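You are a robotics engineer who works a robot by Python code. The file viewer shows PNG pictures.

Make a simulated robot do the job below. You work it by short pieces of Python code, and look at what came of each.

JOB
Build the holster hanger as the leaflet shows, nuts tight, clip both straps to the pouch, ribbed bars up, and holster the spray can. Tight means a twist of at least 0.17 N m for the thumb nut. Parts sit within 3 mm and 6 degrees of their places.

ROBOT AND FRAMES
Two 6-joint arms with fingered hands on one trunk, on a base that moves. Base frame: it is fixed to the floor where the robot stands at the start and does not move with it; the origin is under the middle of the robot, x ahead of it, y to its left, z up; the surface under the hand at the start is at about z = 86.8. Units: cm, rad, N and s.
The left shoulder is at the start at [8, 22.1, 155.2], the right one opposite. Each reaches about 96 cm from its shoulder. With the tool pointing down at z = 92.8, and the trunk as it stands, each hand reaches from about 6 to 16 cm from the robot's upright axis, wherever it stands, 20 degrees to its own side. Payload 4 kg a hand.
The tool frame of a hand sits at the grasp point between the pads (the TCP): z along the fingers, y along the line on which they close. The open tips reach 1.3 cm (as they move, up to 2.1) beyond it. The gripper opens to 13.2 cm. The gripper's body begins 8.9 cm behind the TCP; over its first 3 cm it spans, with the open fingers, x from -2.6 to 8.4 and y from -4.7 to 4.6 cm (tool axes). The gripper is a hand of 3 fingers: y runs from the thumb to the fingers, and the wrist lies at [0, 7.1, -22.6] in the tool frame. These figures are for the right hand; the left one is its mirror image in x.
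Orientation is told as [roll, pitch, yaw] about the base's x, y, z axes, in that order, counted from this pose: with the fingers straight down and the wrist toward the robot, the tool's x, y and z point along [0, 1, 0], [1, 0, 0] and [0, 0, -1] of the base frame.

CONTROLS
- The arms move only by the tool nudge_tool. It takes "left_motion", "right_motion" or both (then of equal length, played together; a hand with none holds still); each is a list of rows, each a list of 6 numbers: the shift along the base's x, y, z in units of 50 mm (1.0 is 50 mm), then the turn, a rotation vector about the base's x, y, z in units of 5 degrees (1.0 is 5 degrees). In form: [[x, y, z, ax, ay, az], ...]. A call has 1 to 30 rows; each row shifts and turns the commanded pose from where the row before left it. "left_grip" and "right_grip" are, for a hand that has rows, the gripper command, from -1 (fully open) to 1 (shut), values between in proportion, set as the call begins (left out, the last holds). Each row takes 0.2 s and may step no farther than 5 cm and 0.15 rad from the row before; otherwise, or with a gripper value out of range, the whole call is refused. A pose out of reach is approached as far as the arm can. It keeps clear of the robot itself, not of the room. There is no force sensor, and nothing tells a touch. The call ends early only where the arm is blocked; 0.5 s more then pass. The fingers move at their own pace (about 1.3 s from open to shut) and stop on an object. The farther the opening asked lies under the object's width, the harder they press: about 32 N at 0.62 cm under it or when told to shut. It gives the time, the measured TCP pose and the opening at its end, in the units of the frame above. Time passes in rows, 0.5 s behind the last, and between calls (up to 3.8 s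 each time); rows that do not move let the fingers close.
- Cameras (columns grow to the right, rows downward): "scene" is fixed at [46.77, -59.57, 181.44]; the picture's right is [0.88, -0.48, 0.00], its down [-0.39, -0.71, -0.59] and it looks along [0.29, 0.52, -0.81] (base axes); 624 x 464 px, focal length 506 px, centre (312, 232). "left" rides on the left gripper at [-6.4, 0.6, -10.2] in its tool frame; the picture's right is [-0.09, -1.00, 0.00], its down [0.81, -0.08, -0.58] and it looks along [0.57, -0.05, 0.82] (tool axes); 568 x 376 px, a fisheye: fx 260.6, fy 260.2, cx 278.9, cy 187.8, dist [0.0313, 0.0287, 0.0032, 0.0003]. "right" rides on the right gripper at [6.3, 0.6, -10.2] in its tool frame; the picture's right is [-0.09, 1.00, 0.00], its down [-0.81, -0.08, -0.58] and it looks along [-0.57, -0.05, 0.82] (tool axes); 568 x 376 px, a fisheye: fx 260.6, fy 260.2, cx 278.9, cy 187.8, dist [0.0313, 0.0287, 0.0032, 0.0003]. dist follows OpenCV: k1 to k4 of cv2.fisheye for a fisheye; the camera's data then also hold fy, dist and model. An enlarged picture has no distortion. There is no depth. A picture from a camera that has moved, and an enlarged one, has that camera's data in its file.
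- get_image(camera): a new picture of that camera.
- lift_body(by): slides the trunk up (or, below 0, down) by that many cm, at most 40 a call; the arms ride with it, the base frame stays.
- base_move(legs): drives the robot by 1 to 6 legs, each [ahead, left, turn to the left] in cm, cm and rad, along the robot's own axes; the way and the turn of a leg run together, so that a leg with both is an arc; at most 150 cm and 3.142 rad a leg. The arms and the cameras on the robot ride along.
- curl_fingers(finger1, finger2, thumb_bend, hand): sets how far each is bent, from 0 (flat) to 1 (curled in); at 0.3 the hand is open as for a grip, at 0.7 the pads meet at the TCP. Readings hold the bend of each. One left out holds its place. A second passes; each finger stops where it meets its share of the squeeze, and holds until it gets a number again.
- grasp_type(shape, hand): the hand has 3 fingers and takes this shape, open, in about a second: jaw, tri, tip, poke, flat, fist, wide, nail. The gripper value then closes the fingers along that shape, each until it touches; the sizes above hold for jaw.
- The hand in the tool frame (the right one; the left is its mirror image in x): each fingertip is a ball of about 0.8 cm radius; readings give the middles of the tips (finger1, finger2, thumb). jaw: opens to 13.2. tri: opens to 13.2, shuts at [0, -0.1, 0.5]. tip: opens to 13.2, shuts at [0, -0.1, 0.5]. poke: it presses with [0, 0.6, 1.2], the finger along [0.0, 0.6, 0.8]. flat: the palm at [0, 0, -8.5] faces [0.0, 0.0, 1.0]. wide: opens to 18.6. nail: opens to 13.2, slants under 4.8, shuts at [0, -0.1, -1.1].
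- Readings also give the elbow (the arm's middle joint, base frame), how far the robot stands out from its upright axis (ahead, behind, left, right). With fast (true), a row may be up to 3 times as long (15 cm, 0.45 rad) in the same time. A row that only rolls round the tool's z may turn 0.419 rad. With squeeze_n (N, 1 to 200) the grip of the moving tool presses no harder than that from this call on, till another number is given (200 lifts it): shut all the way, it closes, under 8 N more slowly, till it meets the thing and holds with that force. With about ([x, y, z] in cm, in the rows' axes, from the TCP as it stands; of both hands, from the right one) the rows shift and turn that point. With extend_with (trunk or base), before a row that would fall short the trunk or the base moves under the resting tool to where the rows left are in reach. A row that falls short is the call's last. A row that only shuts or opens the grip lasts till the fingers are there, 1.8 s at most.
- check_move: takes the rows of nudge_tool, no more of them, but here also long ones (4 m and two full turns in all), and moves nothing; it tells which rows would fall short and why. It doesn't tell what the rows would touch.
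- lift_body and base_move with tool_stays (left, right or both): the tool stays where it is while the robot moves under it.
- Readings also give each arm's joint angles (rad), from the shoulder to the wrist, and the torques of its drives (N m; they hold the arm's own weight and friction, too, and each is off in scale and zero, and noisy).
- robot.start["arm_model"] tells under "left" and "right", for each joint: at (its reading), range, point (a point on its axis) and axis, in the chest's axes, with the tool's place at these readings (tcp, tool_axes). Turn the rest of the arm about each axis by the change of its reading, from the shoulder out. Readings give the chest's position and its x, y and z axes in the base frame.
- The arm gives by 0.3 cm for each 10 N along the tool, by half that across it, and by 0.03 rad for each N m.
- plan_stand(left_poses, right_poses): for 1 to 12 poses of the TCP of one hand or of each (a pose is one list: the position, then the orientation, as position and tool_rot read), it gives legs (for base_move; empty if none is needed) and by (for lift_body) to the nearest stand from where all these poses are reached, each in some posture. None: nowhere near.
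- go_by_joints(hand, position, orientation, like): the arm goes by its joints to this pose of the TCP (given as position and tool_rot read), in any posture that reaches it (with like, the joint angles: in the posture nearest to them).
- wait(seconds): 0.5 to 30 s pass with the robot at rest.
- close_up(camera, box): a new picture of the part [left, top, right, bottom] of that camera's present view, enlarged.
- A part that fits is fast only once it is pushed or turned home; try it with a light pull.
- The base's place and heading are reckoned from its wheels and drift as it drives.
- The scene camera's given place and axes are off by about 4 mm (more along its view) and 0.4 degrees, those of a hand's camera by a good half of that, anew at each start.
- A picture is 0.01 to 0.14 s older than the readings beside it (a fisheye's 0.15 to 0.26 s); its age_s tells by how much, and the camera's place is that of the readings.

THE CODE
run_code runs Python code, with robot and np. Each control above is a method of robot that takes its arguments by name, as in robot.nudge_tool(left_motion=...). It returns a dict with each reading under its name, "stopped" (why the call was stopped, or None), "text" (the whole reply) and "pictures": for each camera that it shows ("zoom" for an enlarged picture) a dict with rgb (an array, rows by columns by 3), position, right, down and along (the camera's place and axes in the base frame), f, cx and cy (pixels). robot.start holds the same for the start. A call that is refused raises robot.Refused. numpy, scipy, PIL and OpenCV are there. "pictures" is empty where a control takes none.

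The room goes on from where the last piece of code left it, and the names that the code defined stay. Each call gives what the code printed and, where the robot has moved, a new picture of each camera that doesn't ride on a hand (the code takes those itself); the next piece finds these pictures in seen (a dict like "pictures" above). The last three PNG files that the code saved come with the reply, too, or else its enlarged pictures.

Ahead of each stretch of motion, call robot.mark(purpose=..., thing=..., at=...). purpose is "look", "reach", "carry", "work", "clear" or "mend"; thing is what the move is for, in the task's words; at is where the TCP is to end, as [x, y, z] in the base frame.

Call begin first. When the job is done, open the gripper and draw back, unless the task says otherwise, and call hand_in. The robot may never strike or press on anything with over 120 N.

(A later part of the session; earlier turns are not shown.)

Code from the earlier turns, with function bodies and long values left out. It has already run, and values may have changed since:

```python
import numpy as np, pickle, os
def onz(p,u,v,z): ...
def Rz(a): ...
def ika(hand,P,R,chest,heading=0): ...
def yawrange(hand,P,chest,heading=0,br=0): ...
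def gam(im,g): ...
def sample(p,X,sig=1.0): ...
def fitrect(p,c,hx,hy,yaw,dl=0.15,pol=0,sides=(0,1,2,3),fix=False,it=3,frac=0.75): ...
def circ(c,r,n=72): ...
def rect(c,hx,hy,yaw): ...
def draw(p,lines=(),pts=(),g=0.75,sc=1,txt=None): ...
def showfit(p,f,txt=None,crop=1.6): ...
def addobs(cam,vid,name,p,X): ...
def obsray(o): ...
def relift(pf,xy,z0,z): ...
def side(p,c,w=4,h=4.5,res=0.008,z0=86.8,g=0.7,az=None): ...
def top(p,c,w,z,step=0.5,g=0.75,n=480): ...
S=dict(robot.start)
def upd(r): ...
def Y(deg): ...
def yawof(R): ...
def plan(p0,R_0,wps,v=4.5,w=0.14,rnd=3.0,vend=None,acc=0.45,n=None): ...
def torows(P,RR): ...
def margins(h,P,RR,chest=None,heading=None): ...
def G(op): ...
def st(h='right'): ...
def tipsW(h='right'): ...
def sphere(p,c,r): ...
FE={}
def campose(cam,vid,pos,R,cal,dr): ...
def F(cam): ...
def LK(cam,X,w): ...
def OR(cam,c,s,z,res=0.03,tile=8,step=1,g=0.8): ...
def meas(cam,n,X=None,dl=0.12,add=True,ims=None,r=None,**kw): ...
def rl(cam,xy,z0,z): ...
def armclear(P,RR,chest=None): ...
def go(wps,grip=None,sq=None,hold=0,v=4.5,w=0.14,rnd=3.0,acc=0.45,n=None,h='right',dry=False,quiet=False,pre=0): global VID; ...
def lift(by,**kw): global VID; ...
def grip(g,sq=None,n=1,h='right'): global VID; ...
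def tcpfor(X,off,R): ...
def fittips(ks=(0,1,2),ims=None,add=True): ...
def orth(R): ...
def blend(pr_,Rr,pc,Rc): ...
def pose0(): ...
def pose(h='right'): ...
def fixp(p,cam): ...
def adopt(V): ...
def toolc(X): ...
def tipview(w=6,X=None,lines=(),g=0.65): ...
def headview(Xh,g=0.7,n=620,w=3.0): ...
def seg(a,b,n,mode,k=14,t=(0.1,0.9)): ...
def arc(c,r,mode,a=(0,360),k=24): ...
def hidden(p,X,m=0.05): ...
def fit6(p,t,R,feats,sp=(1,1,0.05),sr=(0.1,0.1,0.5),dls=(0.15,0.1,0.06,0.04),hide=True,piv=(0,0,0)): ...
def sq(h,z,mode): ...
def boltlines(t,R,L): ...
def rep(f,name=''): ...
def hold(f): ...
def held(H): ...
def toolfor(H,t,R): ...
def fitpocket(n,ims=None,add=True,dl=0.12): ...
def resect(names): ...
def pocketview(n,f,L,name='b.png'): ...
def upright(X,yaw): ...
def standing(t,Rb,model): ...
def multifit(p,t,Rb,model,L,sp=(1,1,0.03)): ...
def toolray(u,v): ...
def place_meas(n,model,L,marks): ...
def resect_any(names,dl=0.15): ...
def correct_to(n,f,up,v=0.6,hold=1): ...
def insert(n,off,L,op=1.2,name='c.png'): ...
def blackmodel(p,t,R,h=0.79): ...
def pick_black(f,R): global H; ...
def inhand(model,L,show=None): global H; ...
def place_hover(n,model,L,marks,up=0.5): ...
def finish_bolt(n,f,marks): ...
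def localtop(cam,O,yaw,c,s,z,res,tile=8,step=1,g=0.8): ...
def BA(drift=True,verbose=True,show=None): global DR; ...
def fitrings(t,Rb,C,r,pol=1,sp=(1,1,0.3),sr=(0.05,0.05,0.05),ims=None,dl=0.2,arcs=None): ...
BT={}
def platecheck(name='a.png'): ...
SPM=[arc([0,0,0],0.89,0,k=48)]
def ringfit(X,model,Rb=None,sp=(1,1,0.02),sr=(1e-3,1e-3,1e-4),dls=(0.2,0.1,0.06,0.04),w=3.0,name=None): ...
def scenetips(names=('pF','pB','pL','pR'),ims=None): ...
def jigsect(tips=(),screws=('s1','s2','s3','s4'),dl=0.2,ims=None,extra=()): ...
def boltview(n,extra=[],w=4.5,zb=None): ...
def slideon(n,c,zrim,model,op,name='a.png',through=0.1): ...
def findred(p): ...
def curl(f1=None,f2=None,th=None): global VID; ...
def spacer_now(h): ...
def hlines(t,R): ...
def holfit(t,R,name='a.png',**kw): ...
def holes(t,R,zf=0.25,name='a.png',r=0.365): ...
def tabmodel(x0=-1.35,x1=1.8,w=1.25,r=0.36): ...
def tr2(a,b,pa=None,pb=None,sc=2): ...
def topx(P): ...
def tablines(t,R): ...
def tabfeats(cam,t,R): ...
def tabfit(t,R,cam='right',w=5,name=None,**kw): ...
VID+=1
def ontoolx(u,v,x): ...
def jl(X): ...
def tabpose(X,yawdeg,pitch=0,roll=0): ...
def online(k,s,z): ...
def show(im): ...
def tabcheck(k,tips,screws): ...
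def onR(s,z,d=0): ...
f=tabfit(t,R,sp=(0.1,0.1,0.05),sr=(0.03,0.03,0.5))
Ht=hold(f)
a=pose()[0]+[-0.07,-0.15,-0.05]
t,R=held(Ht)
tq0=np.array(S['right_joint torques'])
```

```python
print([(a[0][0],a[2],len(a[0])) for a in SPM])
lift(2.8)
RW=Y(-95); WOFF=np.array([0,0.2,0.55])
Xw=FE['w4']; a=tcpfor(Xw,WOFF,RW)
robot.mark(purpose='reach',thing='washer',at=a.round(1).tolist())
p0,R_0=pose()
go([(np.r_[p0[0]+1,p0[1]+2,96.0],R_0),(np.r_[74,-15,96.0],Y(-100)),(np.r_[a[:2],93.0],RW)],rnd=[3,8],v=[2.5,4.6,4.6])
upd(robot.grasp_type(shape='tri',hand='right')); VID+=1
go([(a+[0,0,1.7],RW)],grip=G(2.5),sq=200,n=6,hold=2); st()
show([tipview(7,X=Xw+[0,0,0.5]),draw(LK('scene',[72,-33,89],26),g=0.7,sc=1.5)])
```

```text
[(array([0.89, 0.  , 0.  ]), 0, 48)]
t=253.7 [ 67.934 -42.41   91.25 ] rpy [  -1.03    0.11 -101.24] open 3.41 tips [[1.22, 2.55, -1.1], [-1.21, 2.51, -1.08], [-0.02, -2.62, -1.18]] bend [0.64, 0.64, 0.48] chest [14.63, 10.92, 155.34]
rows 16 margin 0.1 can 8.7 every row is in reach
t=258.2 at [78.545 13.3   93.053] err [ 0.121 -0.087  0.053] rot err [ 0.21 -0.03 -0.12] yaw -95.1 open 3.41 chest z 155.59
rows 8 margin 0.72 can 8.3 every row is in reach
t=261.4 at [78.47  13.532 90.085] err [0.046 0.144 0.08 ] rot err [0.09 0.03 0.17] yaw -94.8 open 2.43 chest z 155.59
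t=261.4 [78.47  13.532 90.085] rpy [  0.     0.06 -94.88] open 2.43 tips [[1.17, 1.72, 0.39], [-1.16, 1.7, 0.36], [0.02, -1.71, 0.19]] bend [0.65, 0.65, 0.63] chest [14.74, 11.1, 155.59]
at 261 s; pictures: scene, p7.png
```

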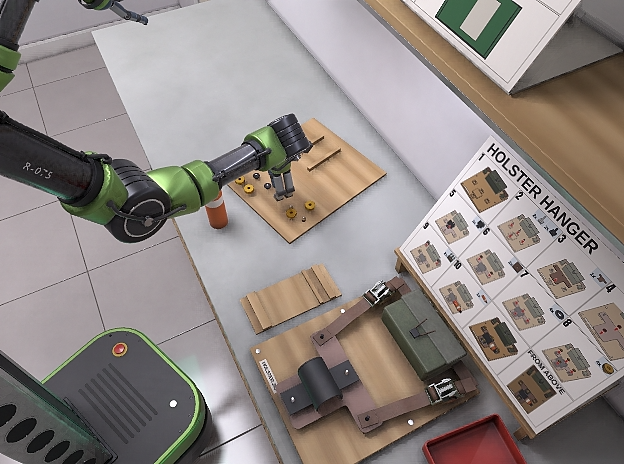

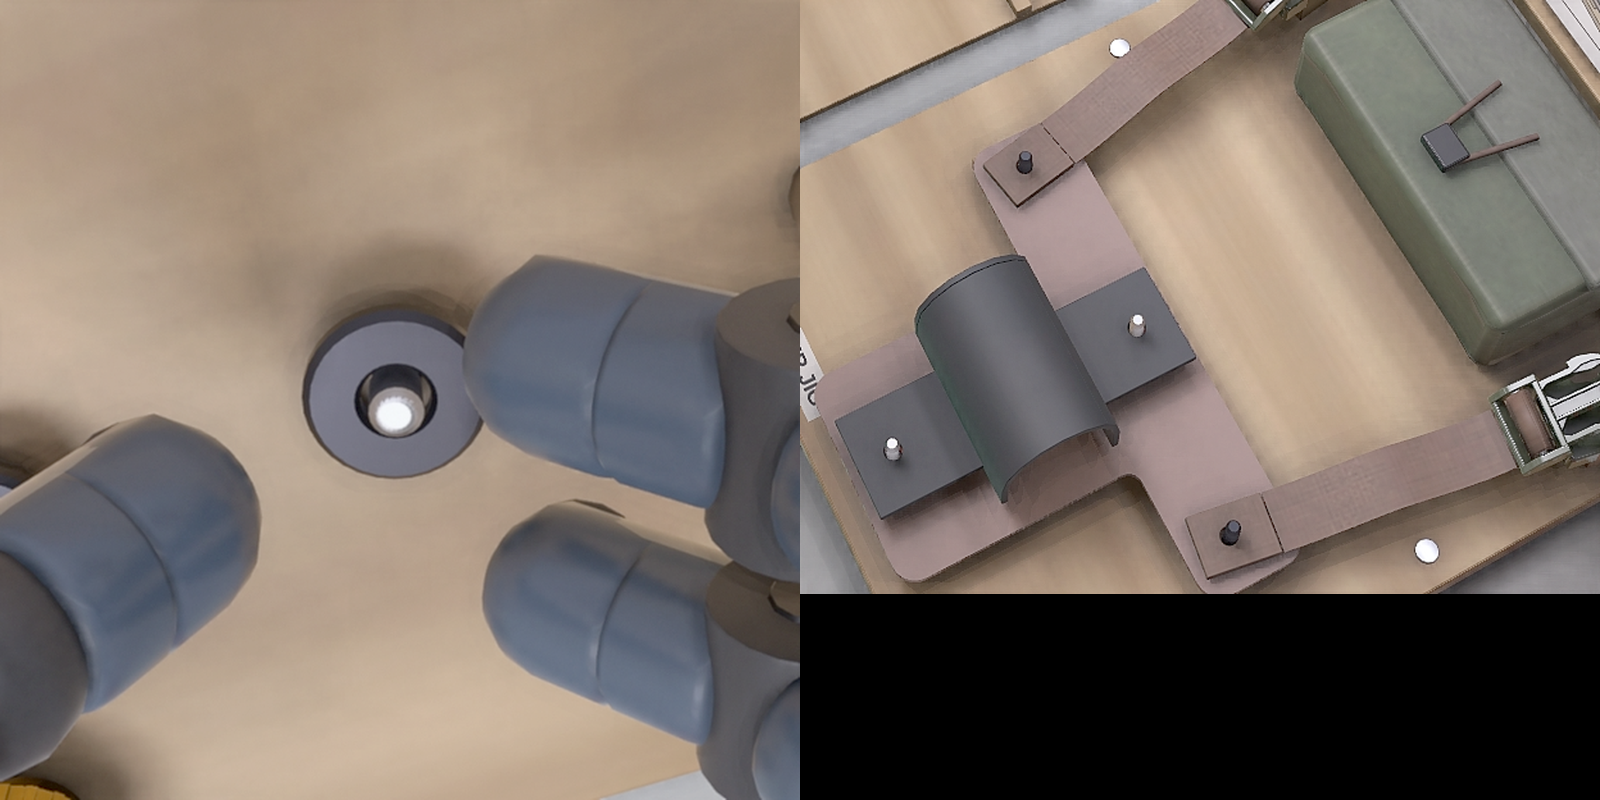

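```python
scenetips()
for k,yw in(('pL',7.6),('pR',-12.5)):
    f=tabfit(np.r_[BT[k][:2],88.95],Rz(np.radians(yw)),'scene',w=6,sp=(0.1,0.1,0.1),sr=(0.03,0.03,0.2))
ph=LK('right',Xw,2.6); ps=LK('scene',FE['w1'],2.6)
def radial(p,X,a0,a1,rs):
    a=np.radians(np.linspace(a0,a1,30)); out=[]
    for r_ in rs: out.append(np.nan_to_num(sample(p,X+r_*np.c_[np.cos(a),np.sin(a),0*a],0.7)).mean())
    return np.array(out)
WM=[arc([0,0,0],0.84,-1,k=48),arc([0,0,0],0.41,1,k=32)]
for ro,ri in((0.82,0.40),(0.84,0.41),(0.86,0.42)):
    f=fit6(ph,Xw,np.eye(3),[arc([0,0,0],ro,-1,k=48),arc([0,0,0],ri,1,k=32)],sp=(1,1,1),sr=(1e-3,1e-3,1e-4),dls=(0.12,0.06,0.04,0.03)); print(ro,ri,f['t'],f['res'])
show(draw(ph,[circ(f['t'],0.86),circ(f['t'],0.42)],[f['E']],sc=1.6,g=0.6))
```

```text
pF [-0.029 -0.009 -0.   ] res 0.002
pB [-0.059 -0.006 -0.   ] res 0.002
pL [-0.004 -0.023 -0.   ] res 0.003
pR [-0.07  0.01 -0.  ] res 0.004
tab [ 68.601 -24.217  88.947] tilt [-0.3 -0.2] yaw 8.5 sd [0.023 0.034 0.09 ] [1.  1.5 0.6] res 0.005 n 78
tab [ 67.767 -41.82   88.923] tilt [-1.2 -0.4] yaw -11.8 sd [0.022 0.019 0.094] [1.4 1.5 0.5] res 0.008 n 78
0.82 0.4 [78.365 13.178 87.882] 0.001973872851854205
0.84 0.41 [78.212 13.197 87.585] 0.002043786198055154
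0.86 0.42 [78.06  13.217 87.289] 0.0020342695159003762
at 261 s; pictures: p8.png
```

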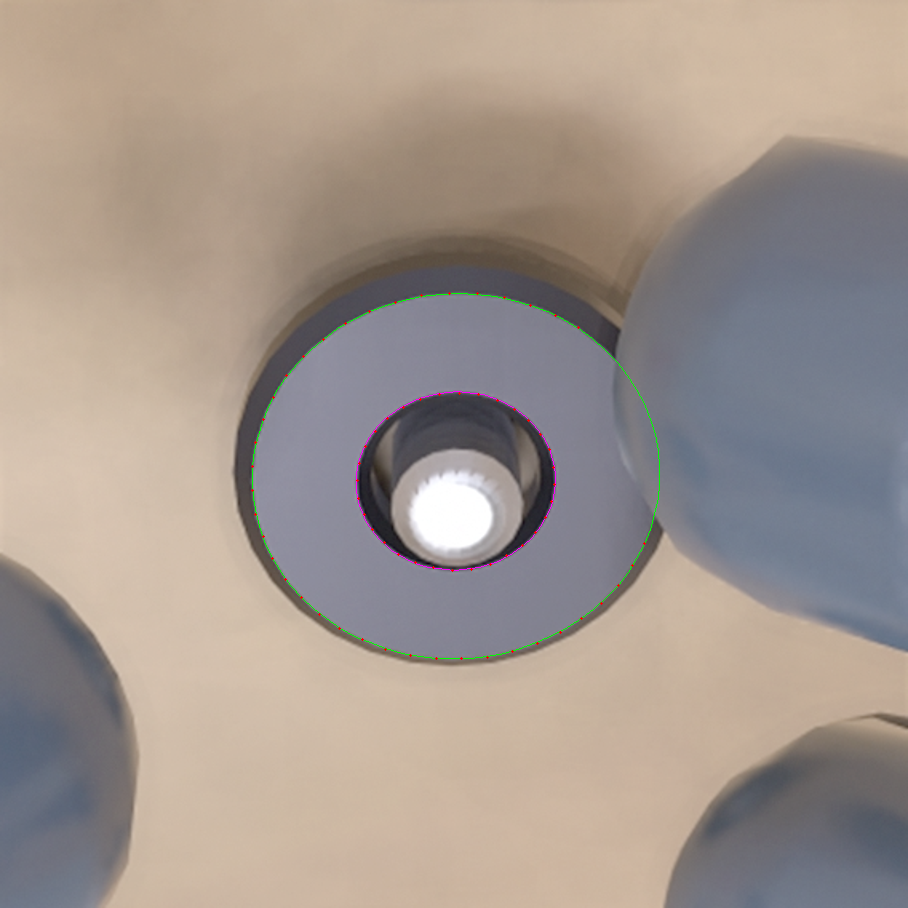

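```python
WM=[arc([0,0,0],0.825,-1,k=48),arc([0,0,0],0.403,1,k=32)]
f=ringfit(np.r_[Xw[:2],87.81],WM,sp=(1,1,0.1),dls=(0.15,0.08,0.04,0.03)); print(f['t'],f['res'],toolc(f['t']))
WOFF=np.array([0,0.2,0.45]); a=tcpfor(f['t'],WOFF,RW)
go([(a+[0,0,0.9],RW),(a,RW)],v=[0.9,0.6],rnd=0.3,hold=1); st()
f=ringfit(f['t'],WM,sp=(1,1,0.3),dls=(0.15,0.08,0.04,0.03)); print(f['t'],f['res'],toolc(f['t']))
show([tipview(6),f['im']])
```

```text
[78.326 13.183 87.806] 0.0018158549727245663 [-0.113  0.363  2.278]
rows 6 margin 0.8 can 7.8 every row is in reach
t=262.9 at [78.331 13.326 88.18 ] err [-0.012 -0.057 -0.077] rot err [0.08 0.03 0.16] yaw -94.8 open 2.42 chest z 155.59
t=262.9 [78.331 13.326 88.18 ] rpy [  0.     0.06 -94.88] open 2.42 tips [[1.18, 2.0, 0.5], [-1.17, 1.94, 0.45], [0.01, -2.02, 0.4]] bend [0.63, 0.63, 0.63] chest [14.73, 11.09, 155.59]
[78.375 13.186 87.656] 0.0017034096616449735 [0.056 0.136 0.523]
at 263 s; pictures: scene, p9.png
```

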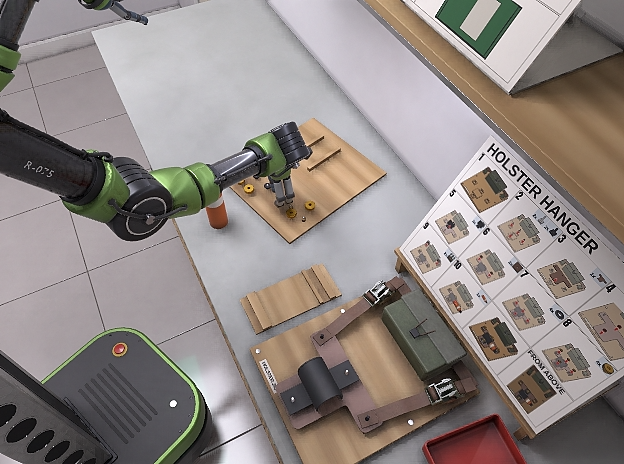

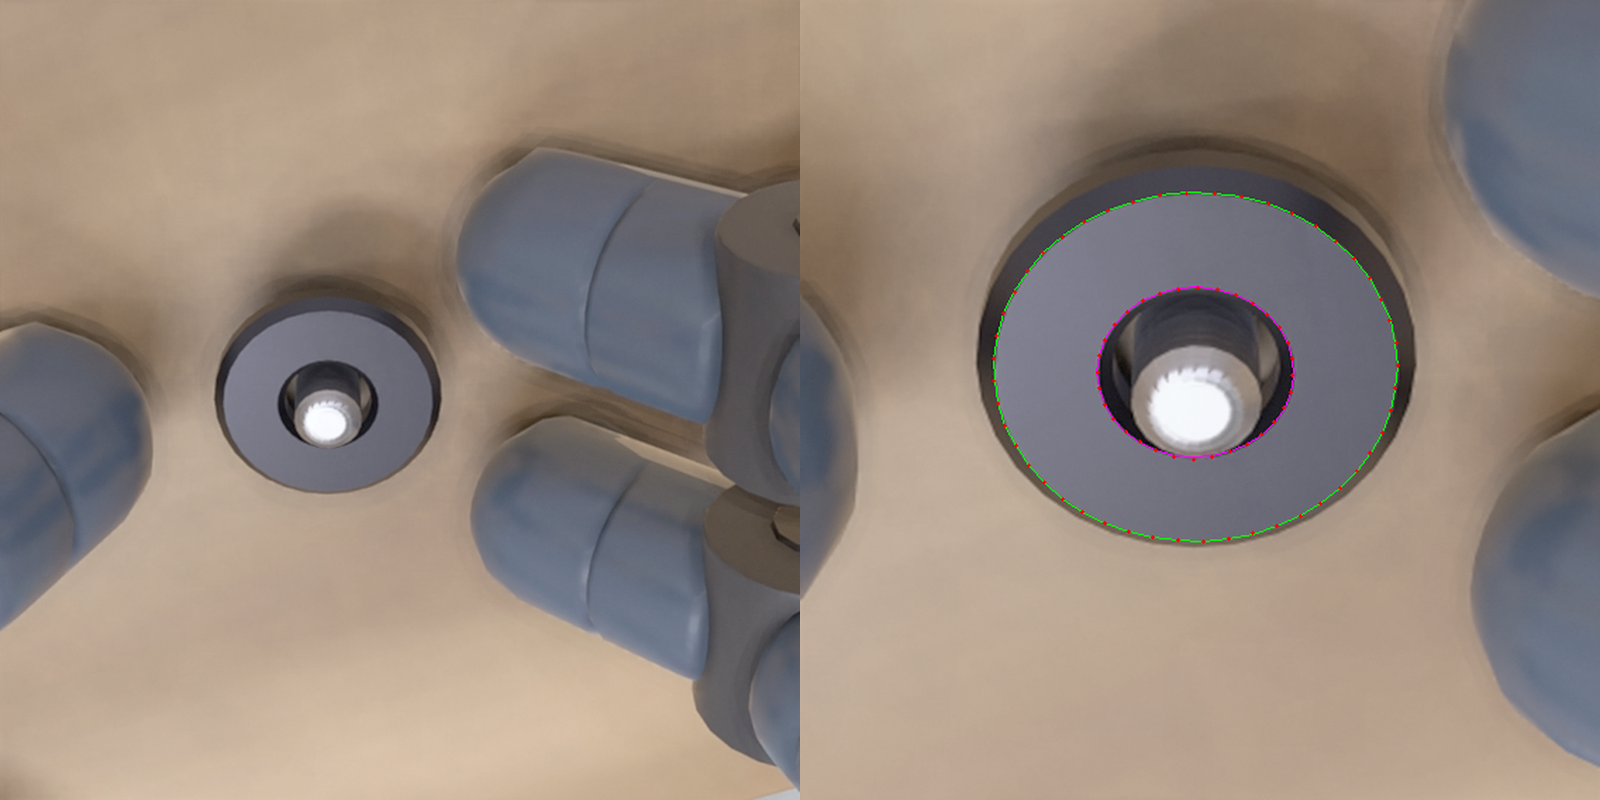

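```python
grip(G(1.0),sq=5,n=4)
f=ringfit(f['t'],WM,sp=(1,1,0.3),sr=(0.05,0.05,1e-4),dls=(0.15,0.08,0.04,0.03)); rep(f); print(toolc(f['t'])); i0=tipview(6); h0=toolc(f['t'])
robot.mark(purpose='carry',thing='washer',at=np.r_[BT['pR'][:2],90.4].round(1).tolist())
p0,R_0=pose(); go([(p0+[0,0,1.3],R_0)],v=0.6,hold=1); st()
p1,R1=pose(); f=ringfit(p1+R1@h0,WM,sp=(1,1,0.3),sr=(0.1,0.1,1e-4),dls=(0.15,0.08,0.04,0.03)); rep(f); print(toolc(f['t']))
show([i0,tipview(6),f['im']])
```

```text
t=264.0 [78.358 13.372 88.163] rpy [  0.     0.06 -94.88] open 1.1 tips [[1.19, 1.39, 0.48], [-1.24, 1.14, 0.42], [0.0, -1.23, 0.37]] bend [0.67, 0.68, 0.67] chest [14.72, 11.1, 155.58]
 [78.381 13.084 87.707] tilt [1.1 0.4] yaw 0.0 sd [0.064 0.01  0.11 ] [1.8 1.6 0. ] res 0.002 n 64
[0.047 0.285 0.456]
rows 5 margin 0.81 can 7.8 every row is in reach
t=265.7 at [78.223 13.334 89.42 ] err [-0.135 -0.038 -0.043] rot err [0.05 0.11 0.01] yaw -94.8 open 0.95 chest z 155.59
t=265.7 [78.223 13.334 89.42 ] rpy [ -0.11   0.06 -94.88] open 0.95 tips [[1.21, 1.31, 0.48], [-1.17, 1.12, 0.49], [0.08, -1.28, 0.35]] bend [0.67, 0.68, 0.67] chest [14.73, 11.1, 155.59]
 [78.234 13.081 88.905] tilt [-1.3  1.5] yaw -0.0 sd [0.067 0.01  0.114] [2.2 2.  0. ] res 0.002 n 61
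[0.033 0.252 0.514]
at 266 s; pictures: scene, p10.png
```

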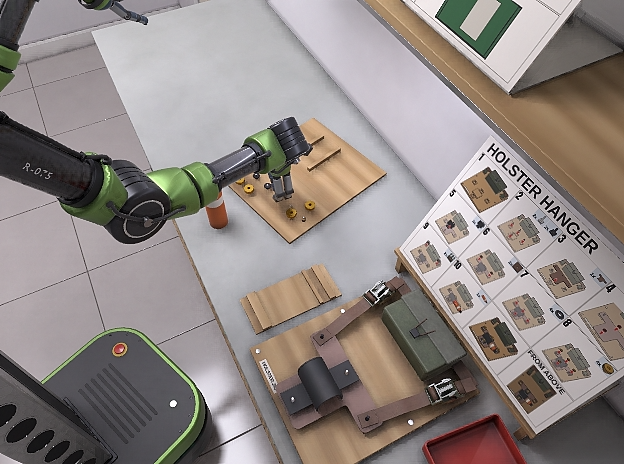

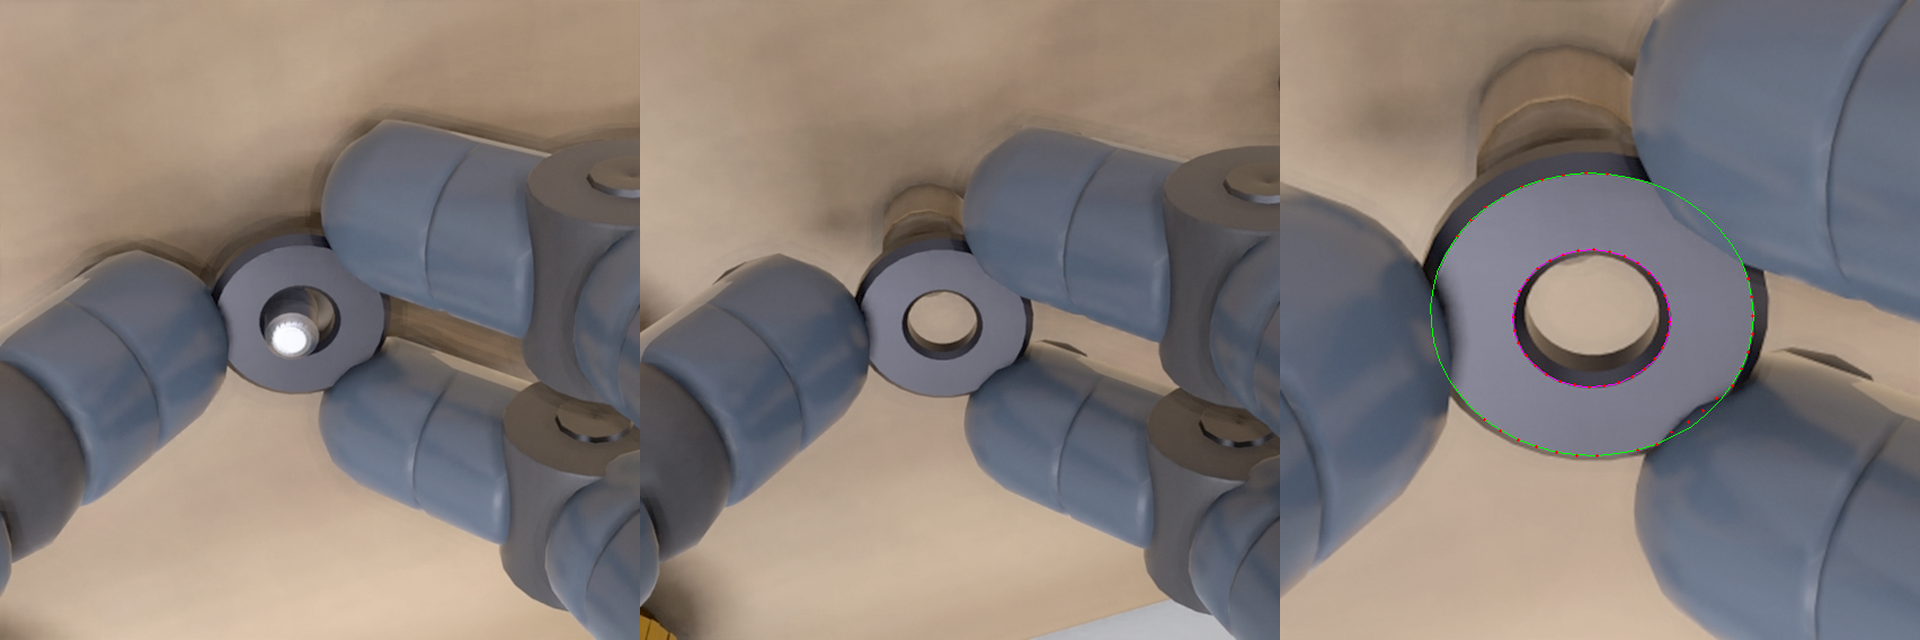

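```python
hW=toolc(f['t'])
def carry_to(k,h,yaw,dz=2.1,zc=96.0,via=None):
    Rk=Y(yaw); a=tcpfor(BT[k]+[0,0,dz],h,Rk); p0,R_0=pose(); d=a-p0; d[2]=0; u=d/np.linalg.norm(d)
    wp=[(np.r_[(p0+u*4)[:2],zc-0.5],R_0)]+([via] if via else [])+[(np.r_[(a-u*1.0)[:2],zc],Rk),(a+[0,0,0.9],Rk),(a,Rk)]
    n=len(wp)
    go(wp,v=[2.5]+[4.6]*(n-3)+[1.6,0.7],rnd=[3]+[6]*(n-4)+[2.0,0.5],hold=1)
def inhandW(h,model=None,**kw):
    p1,R1=pose(); return ringfit(p1+R1@h,model or WM,sp=(1,1,0.06),sr=(0.1,0.1,1e-4),dls=(0.15,0.08,0.04,0.03),**kw)
carry_to('pR',hW,-115); st()
ims=[]; jigsect(tips=('pR','pB','pL','pF'),ims=ims)
f=inhandW(hW); rep(f); print(toolc(f['t']),'off',f['t']-BT['pR'])
show([tipview(6),f['im']]+ims[:1])
```

```text
rows 20 margin 0.2 can 8.0 every row is in reach
t=270.6 at [ 67.916 -41.681  92.705] err [ 0.057 -0.104  0.029] rot err [-0.28 -0.06 -0.16] yaw -115.2 open 1.06 chest z 155.48
t=270.6 [ 67.916 -41.681  92.705] rpy [   0.17   -0.29 -115.05] open 1.06 tips [[1.21, 1.31, 0.48], [-1.24, 1.3, 0.47], [0.0, -1.42, 0.45]] bend [0.67, 0.67, 0.66] chest [14.72, 10.88, 155.48]
   pR [-0.028  0.066] res 0.005
   pL [ 0.024 -0.034] res 0.009
   pF [0.039 0.018] res 0.006
   s1 [ 0.03 -0.02] res 0.007
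   s2 [-0.022 -0.072] res 0.009
jigsect [ 0.039 -0.13   0.074] [ 0.12 -0.1   0.11] res [0.017 0.007 0.01  0.021]
 [ 67.926 -42.024  92.263] tilt [-3.8 -5.2] yaw 0.2 sd [0.03  0.018 0.057] [1.9 1.3 0. ] res 0.009 n 67
[0.062 0.205 0.516] off [ 0.143 -0.205  2.202]
at 271 s; pictures: scene, p11.png
```

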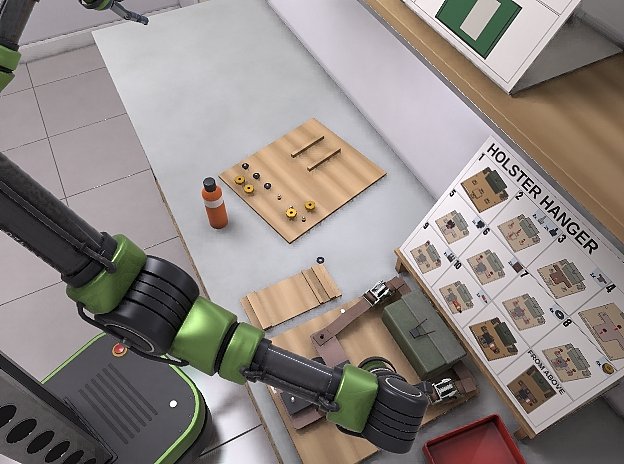

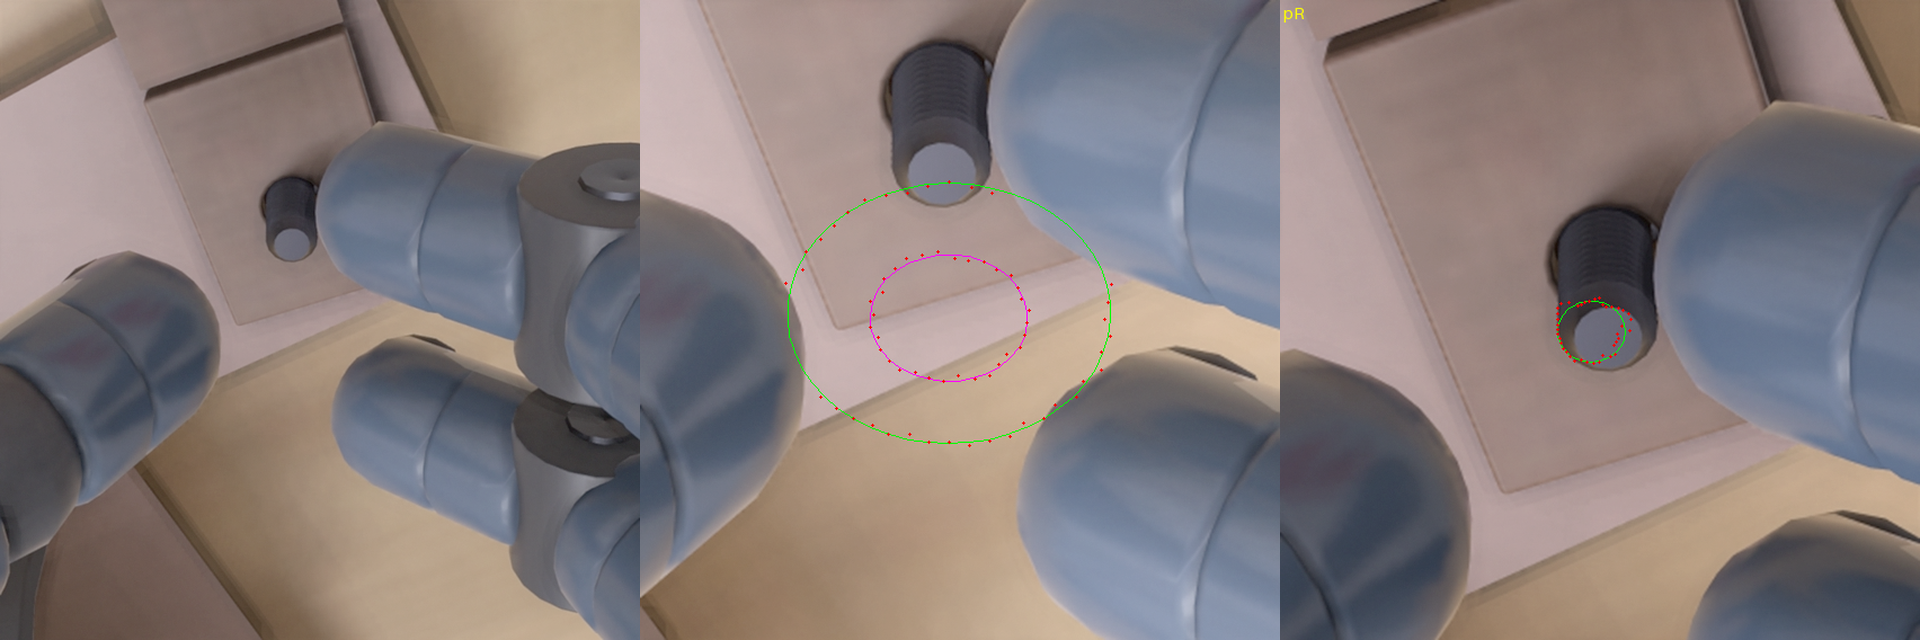

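```python
q=fixp(F('scene'),'scene'); X=onz(q,320,260,86.45); print(X)
p=LK('scene',X,5); f=fit6(p,X,np.eye(3),WM,sp=(1,1,0.02),sr=(1e-3,1e-3,1e-4),dls=(0.3,0.15,0.08,0.05),hide=False); rep(f)
show([draw(p,[circ(f['t'],0.825),circ(f['t'],0.403)],g=0.6,sc=2),OR('scene',(f['t'][0],f['t'][1]),(14,14),86.5,res=0.02)])
```

```text
[78.191 -6.984 86.45 ]
 [78.304 -6.999 86.449] tilt [-0.  0.] yaw -0.0 sd [0.009 0.013 0.02 ] [0.1 0.1 0. ] res 0.006 n 80
at 271 s; pictures: p0.png
```

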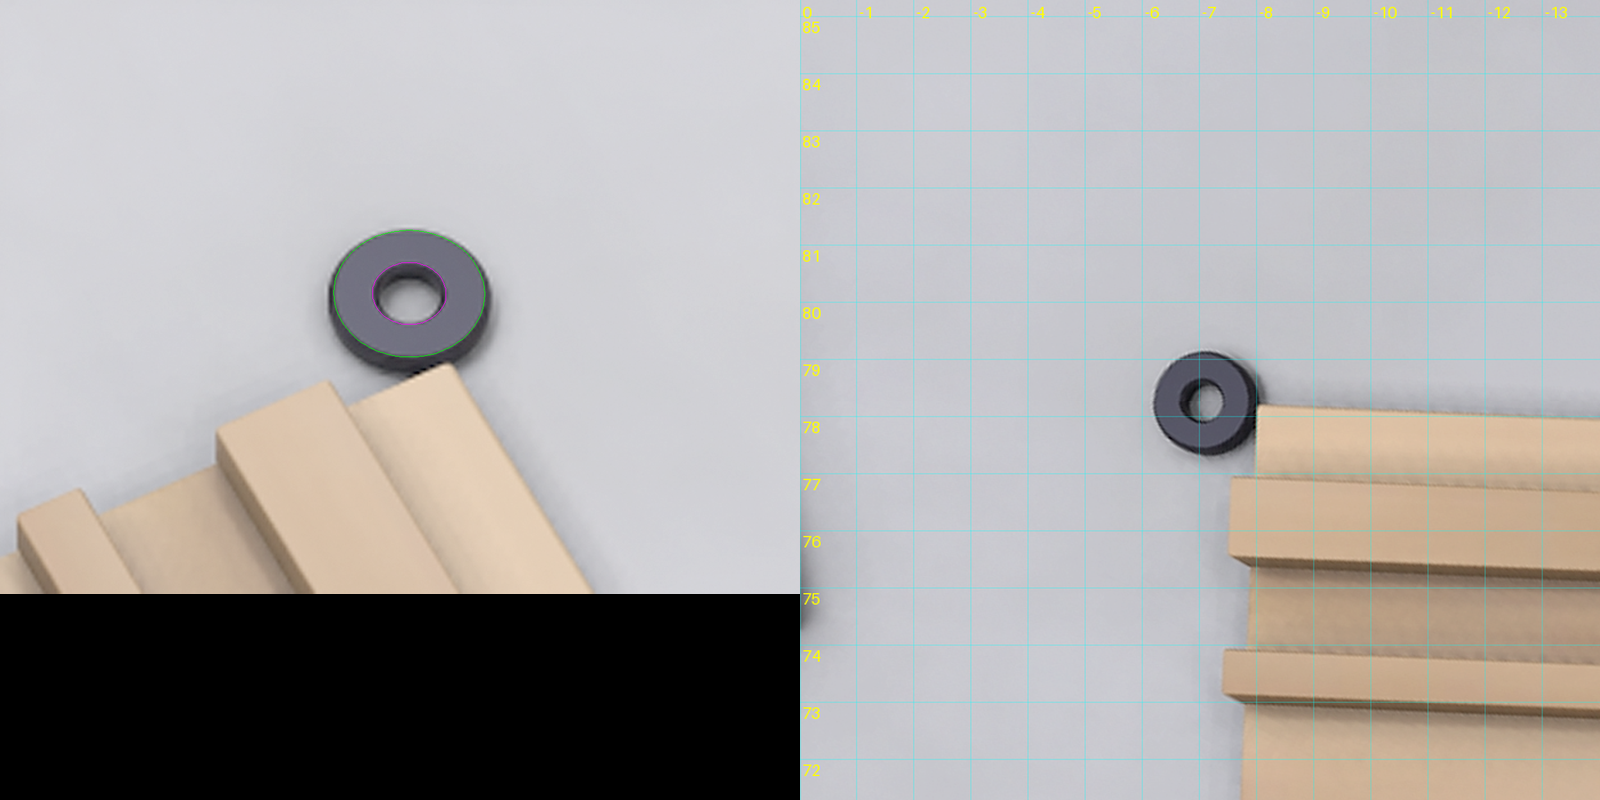

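```python
WF=f['t'].copy()
for cz in(155.5,153,151.5,150):
    ch=np.array(S['chest position']); ch[2]=cz
    for z in(86.0,89,93): print(cz,z,yawrange('right',[78.3,-7,z],ch,0.344),[round(m,2) for q,m in ika('right',[78.3,-7,z],Y(-15),ch,0.344)][:1])
for nm,(u,v) in {'rack corner':(450,363),'riser far':(329,381),'riser near':(217,430)}.items():
    print(nm,onz(p,u*624/800,v*624/800,86.63 if 'rack' in nm else 87.33))
```

```text
155.5 86.0 x#####|###...|....##|######x []
155.5 89 x#####|######|######|######x [np.float64(0.14)]
155.5 93 x#####|####xx|xxx###|######x [np.float64(-0.05)]
153 86.0 x#####|######|######|######x [np.float64(0.18)]
153 89 x#####|#####x|xx####|######x [np.float64(0.01)]
153 93 x#####|###xxx|xxxx##|######x [np.float64(-0.14)]
151.5 86.0 x#####|######|######|######x [np.float64(0.08)]
151.5 89 x#####|####xx|xxx###|######x [np.float64(-0.05)]
151.5 93 x#####|###xxx|xxxx##|######x [np.float64(-0.19)]
150 86.0 x#####|#####x|xx####|######x [np.float64(0.01)]
150 89 x#####|###xxx|xxxx##|######x [np.float64(-0.11)]
150 93 x#####|##xxxx|xxxxx#|######x [np.float64(-0.24)]
rack corner [78.177 -8.084 86.63 ]
riser far [76.693 -8.017 87.33 ]
riser near [75.337 -7.961 87.33 ]
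at 271 s; pictures: none, as the robot has not moved
```

```python
RN=Y(-14); a=tcpfor(WF,[0,-0.1,0],RN)
robot.mark(purpose='mend',thing='washer',at=[round(a[0],1),round(a[1],1),86.0])
p0,R_0=pose()
wp=[(np.r_[69.5,-38,95.6],R_0),(np.r_[74,-22,95.0],Y(-92)),(np.r_[77.5,-10,92],Y(-50)),(np.r_[a[:2],91.0],RN)]
o=go(wp,rnd=[3,6,3],v=[2.5,4.6,4.6,3],dry=True); print(o[2].round(2))
if o[2].min()>0:
    go(wp,rnd=[3,6,3],v=[2.5,4.6,4.6,3])
    upd(robot.grasp_type(shape='nail',hand='right')); VID+=1
    lift(-2.3)
    go([(np.r_[a[:2],87.9],RN)],grip=G(2.6),sq=200,n=6,hold=3); st()
    f=ringfit(WF,WM,sp=(1,1,0.1),dls=(0.25,0.15,0.08,0.04)); print(f['t'],f['res'],toolc(f['t']))
    show([tipview(8,X=WF+[0,0,1]),f['im']])
```

```text
rows 17 margin 0.03 can 18.5 every row is in reach
[0.3  0.28 0.26 0.23 0.2  0.18 0.17 0.15 0.12 0.1  0.08 0.07 0.06 0.04 0.03 0.03 0.03 0.04]
rows 17 margin 0.03 can 18.5 every row is in reach
t=274.6 at [78.347 -6.753 91.027] err [-0.054  0.271  0.027] rot err [ 0.06 -0.19 -0.  ] yaw -14.0 open 1.06 chest z 155.53
t=276.6 [78.331 -6.716 88.709] rpy [  0.17  -0.17 -13.87] open 13.16 tips [[1.27, 7.44, 0.48], [-1.17, 7.4, 0.46], [0.04, -7.52, 0.41]] bend [0.3, 0.3, 0.27] chest [14.68, 11.03, 153.33]
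rows 9 margin 0.04 can 18.2 every row is in reach
t=279.0 at [78.391 -7.131 87.823] err [-0.01  -0.108 -0.077] rot err [ 0.01 -0.14  0.05] yaw -13.9 open 2.4 chest z 153.32
t=279.0 [78.391 -7.131 87.823] rpy [  0.06  -0.17 -13.87] open 2.4 tips [[1.26, 1.85, -1.19], [-1.25, 1.96, -1.23], [-0.05, -1.86, -1.34]] bend [0.7, 0.7, 0.48] chest [14.71, 11.04, 153.32]
[78.355 -6.776 86.434] 0.009481974813282265 [ 0.335 -0.123  1.389]
at 279 s; pictures: scene, p1.png
```

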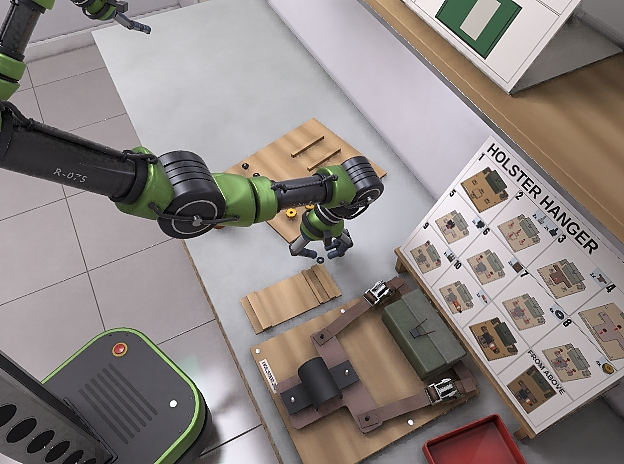

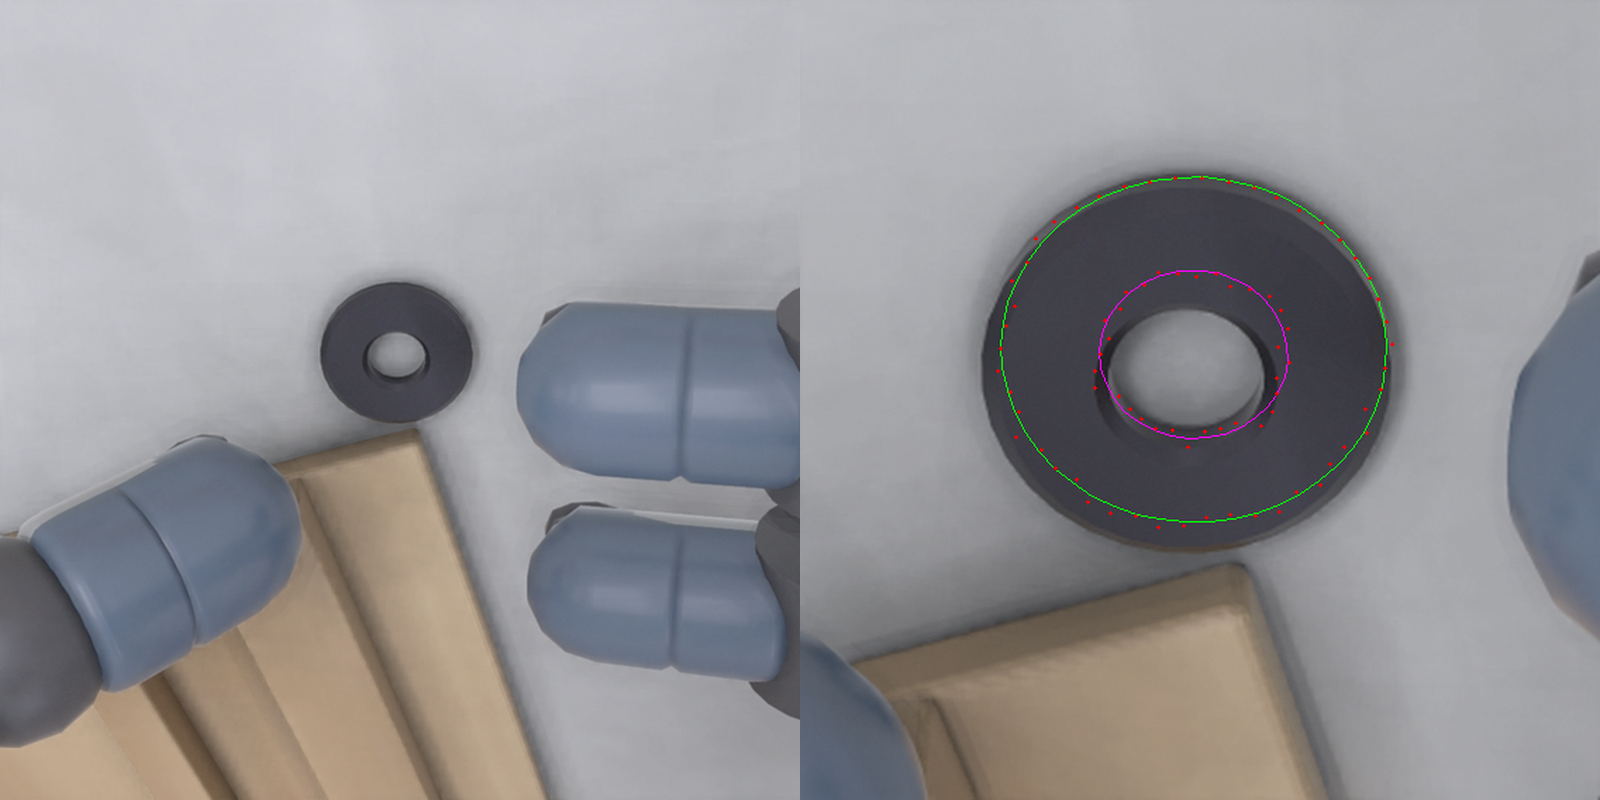

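```python
def wsil(X,cam=None,pol=(1,-1)):
    cam=fixp(F('right'),'right')['position'] if cam is None else cam; a=np.degrees(np.arctan2(cam[1]-X[1],cam[0]-X[0]))
    return [arc([0,0,-0.18],0.9,pol[0],a=(a-85,a+85),k=24),arc([0,0,-0.07],0.9,pol[0],a=(a+95,a+265),k=24),arc([0,0,-0.06],0.345,pol[1],a=(a-70,a+70),k=12),arc([0,0,-0.19],0.345,pol[1],a=(a+110,a+250),k=12)]
f=ringfit(WF+[0,0.1,0],wsil(WF),sp=(1,1,0.3),dls=(0.25,0.15,0.08,0.04)); print(f['t'],f['res'],toolc(f['t']))
T=tipsW(); ps=LK('scene',T.mean(0)-[0,0,0.8],7)
show([f['im'],draw(ps,[circ(WF,0.825)],[T],g=0.6,sc=2)])
```

```text
[78.239 -6.974 86.266] 0.007765908060545675 [ 0.115 -0.188  1.557]
at 279 s; pictures: p2.png
```

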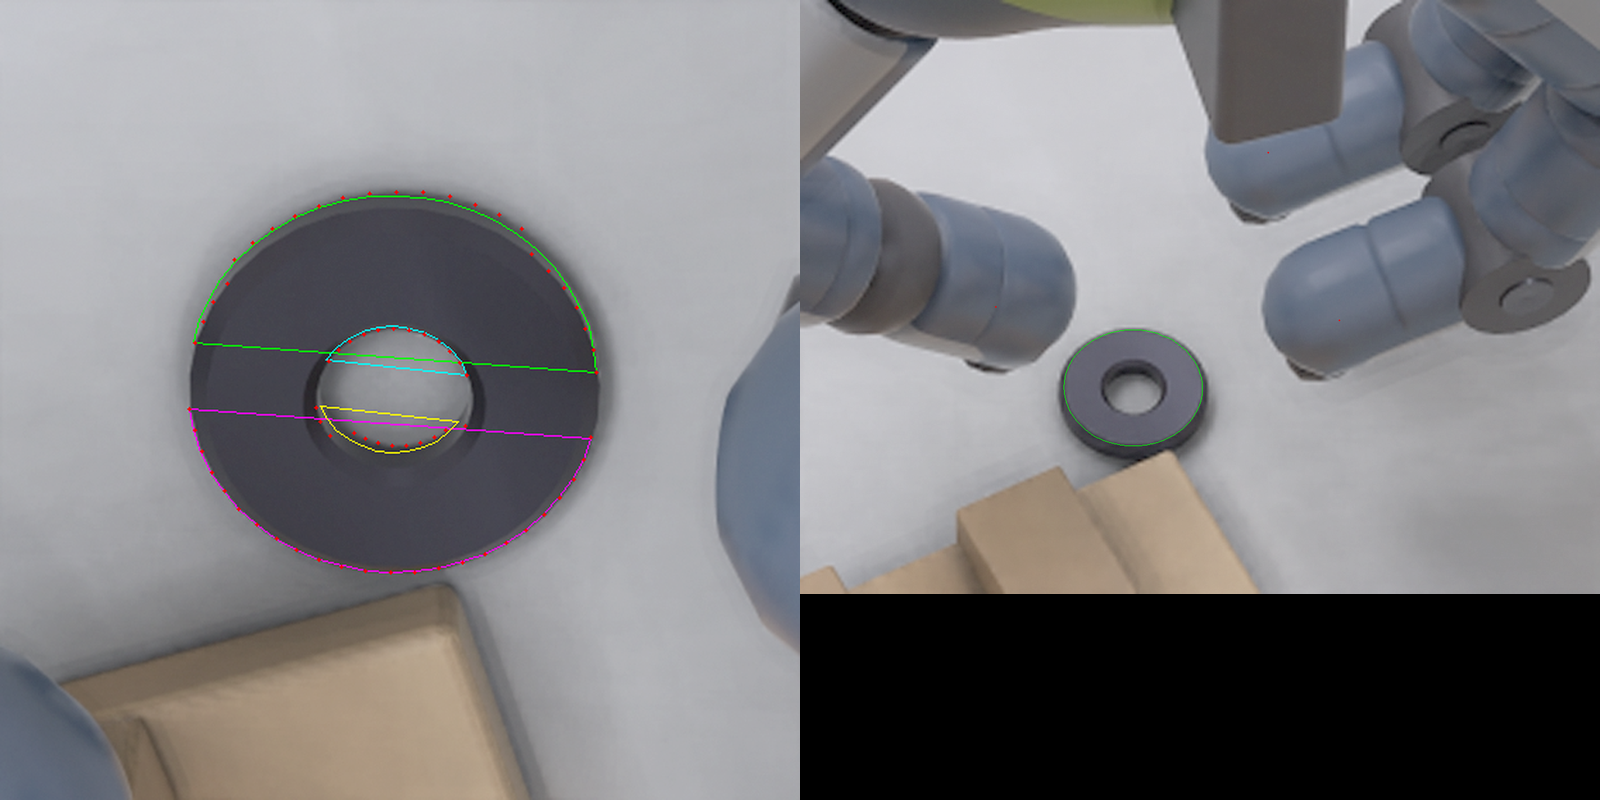

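```python
Xw=np.array([78.27,-6.98,86.37]); a=tcpfor(Xw,[0,0,0],RN)
go([(np.r_[a[:2],86.9],RN),(np.r_[a[:2],86.3],RN)],v=[0.7,0.4],rnd=0.2); tq0=np.array(S['right_joint torques']); st()
f=ringfit(Xw,wsil(Xw),sp=(1,1,0.3),dls=(0.2,0.1,0.06,0.04)); print(f['t'],f['res'],toolc(f['t']))
T=tipsW(); ps=LK('scene',T.mean(0)-[0,0,0.8],6)
show([tipview(6),draw(ps,[circ(f['t'],0.825)],[T],g=0.6,sc=2)])
```

```text
rows 5 margin 0.09 can 18.3 every row is in reach
t=280.6 at [78.36  -6.923 86.401] err [0.09  0.057 0.101] rot err [ 0.06 -0.21 -0.01] yaw -14.0 open 2.57 chest z 153.32
t=280.6 [78.36  -6.923 86.401] rpy [  0.17  -0.23 -13.87] open 2.57 tips [[1.16, 2.14, -1.13], [-1.25, 2.03, -1.1], [0.04, -2.14, -1.18]] bend [0.68, 0.68, 0.48] chest [14.71, 11.03, 153.32]
[78.322 -6.934 86.339] 0.010835325673597391 [-0.02  -0.034  0.062]
at 281 s; pictures: scene, p3.png
```

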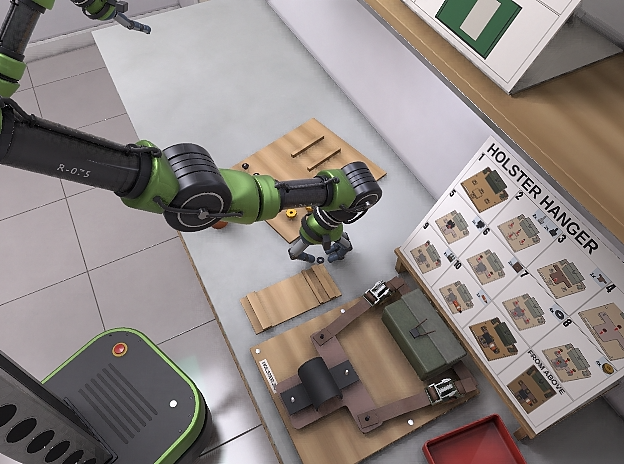

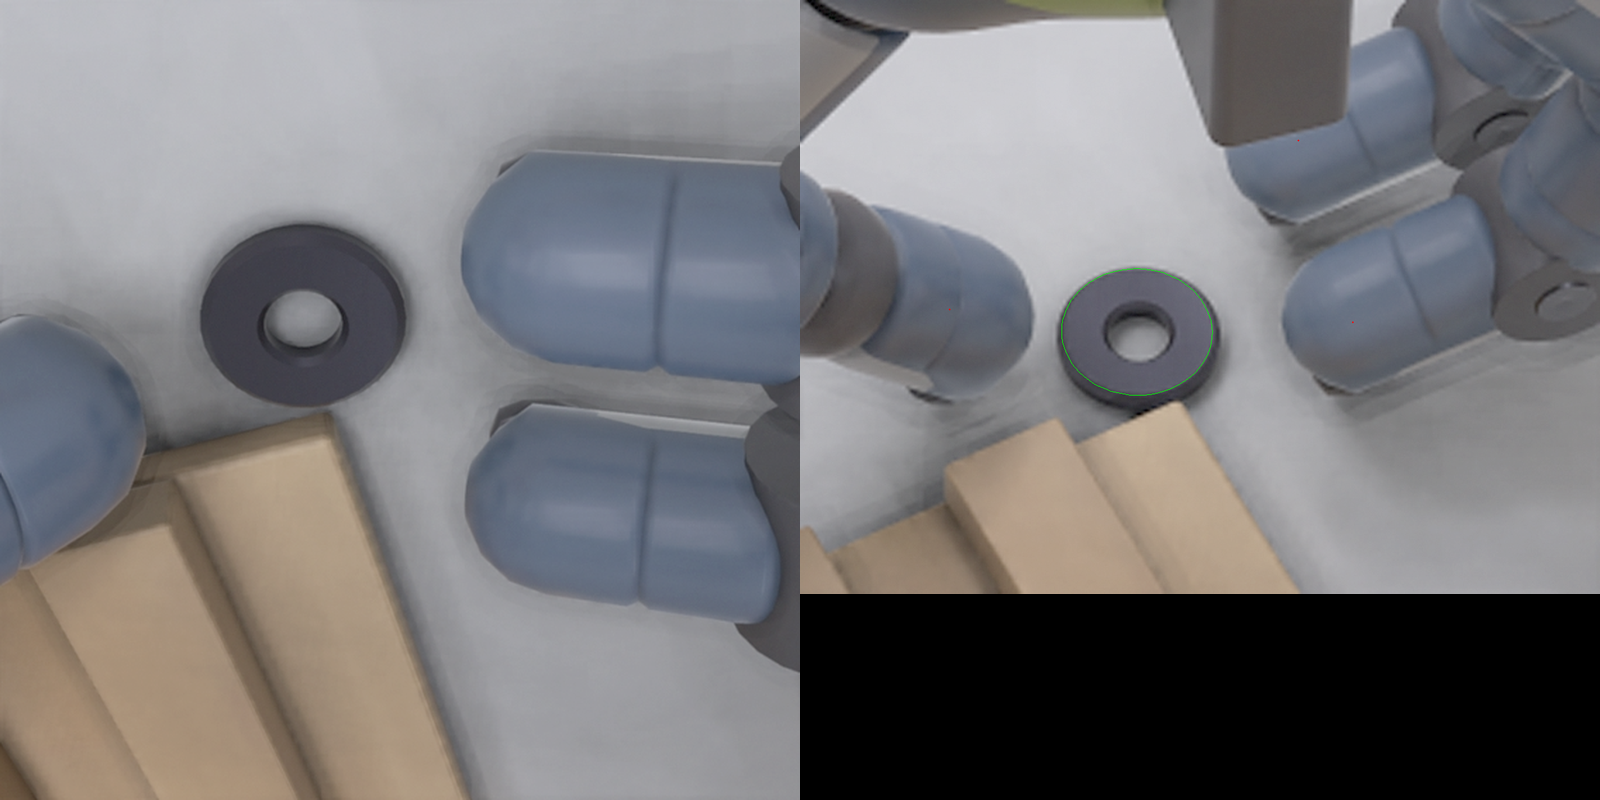

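```python
go([(pose()[0]+[0,0,-0.62],RN)],v=0.3); print(np.array(S['right_joint torques'])-tq0); st()
f=ringfit(f['t'],wsil(Xw),sp=(1,1,0.3),dls=(0.2,0.1,0.06,0.04)); print(f['t'],f['res'],toolc(f['t']))
T=tipsW(); ps=LK('scene',T.mean(0)-[0,0,0.8],6)
show([tipview(6),draw(ps,[circ(f['t'],0.825)],[T],g=0.6,sc=2)])
```

```text
rows 4 margin -9.0 can 18.3 every row is in reach
t=281.8 at [78.344 -6.907 85.789] err [-0.016  0.016  0.008] rot err [-0.08  0.46  0.01] yaw -14.0 open 2.58 chest z 153.33
[-0.28 -0.85 -0.99 -0.39 -0.01  0.34  0.12]
t=281.8 [78.344 -6.907 85.789] rpy [ -0.17   0.46 -13.98] open 2.58 tips [[1.16, 2.14, -1.13], [-1.25, 2.03, -1.1], [0.04, -2.14, -1.18]] bend [0.68, 0.68, 0.48] chest [14.66, 11.04, 153.33]
[78.283 -6.942 86.232] 0.012624481400155733 [-0.051 -0.054 -0.442]
at 282 s; pictures: scene, p4.png
```

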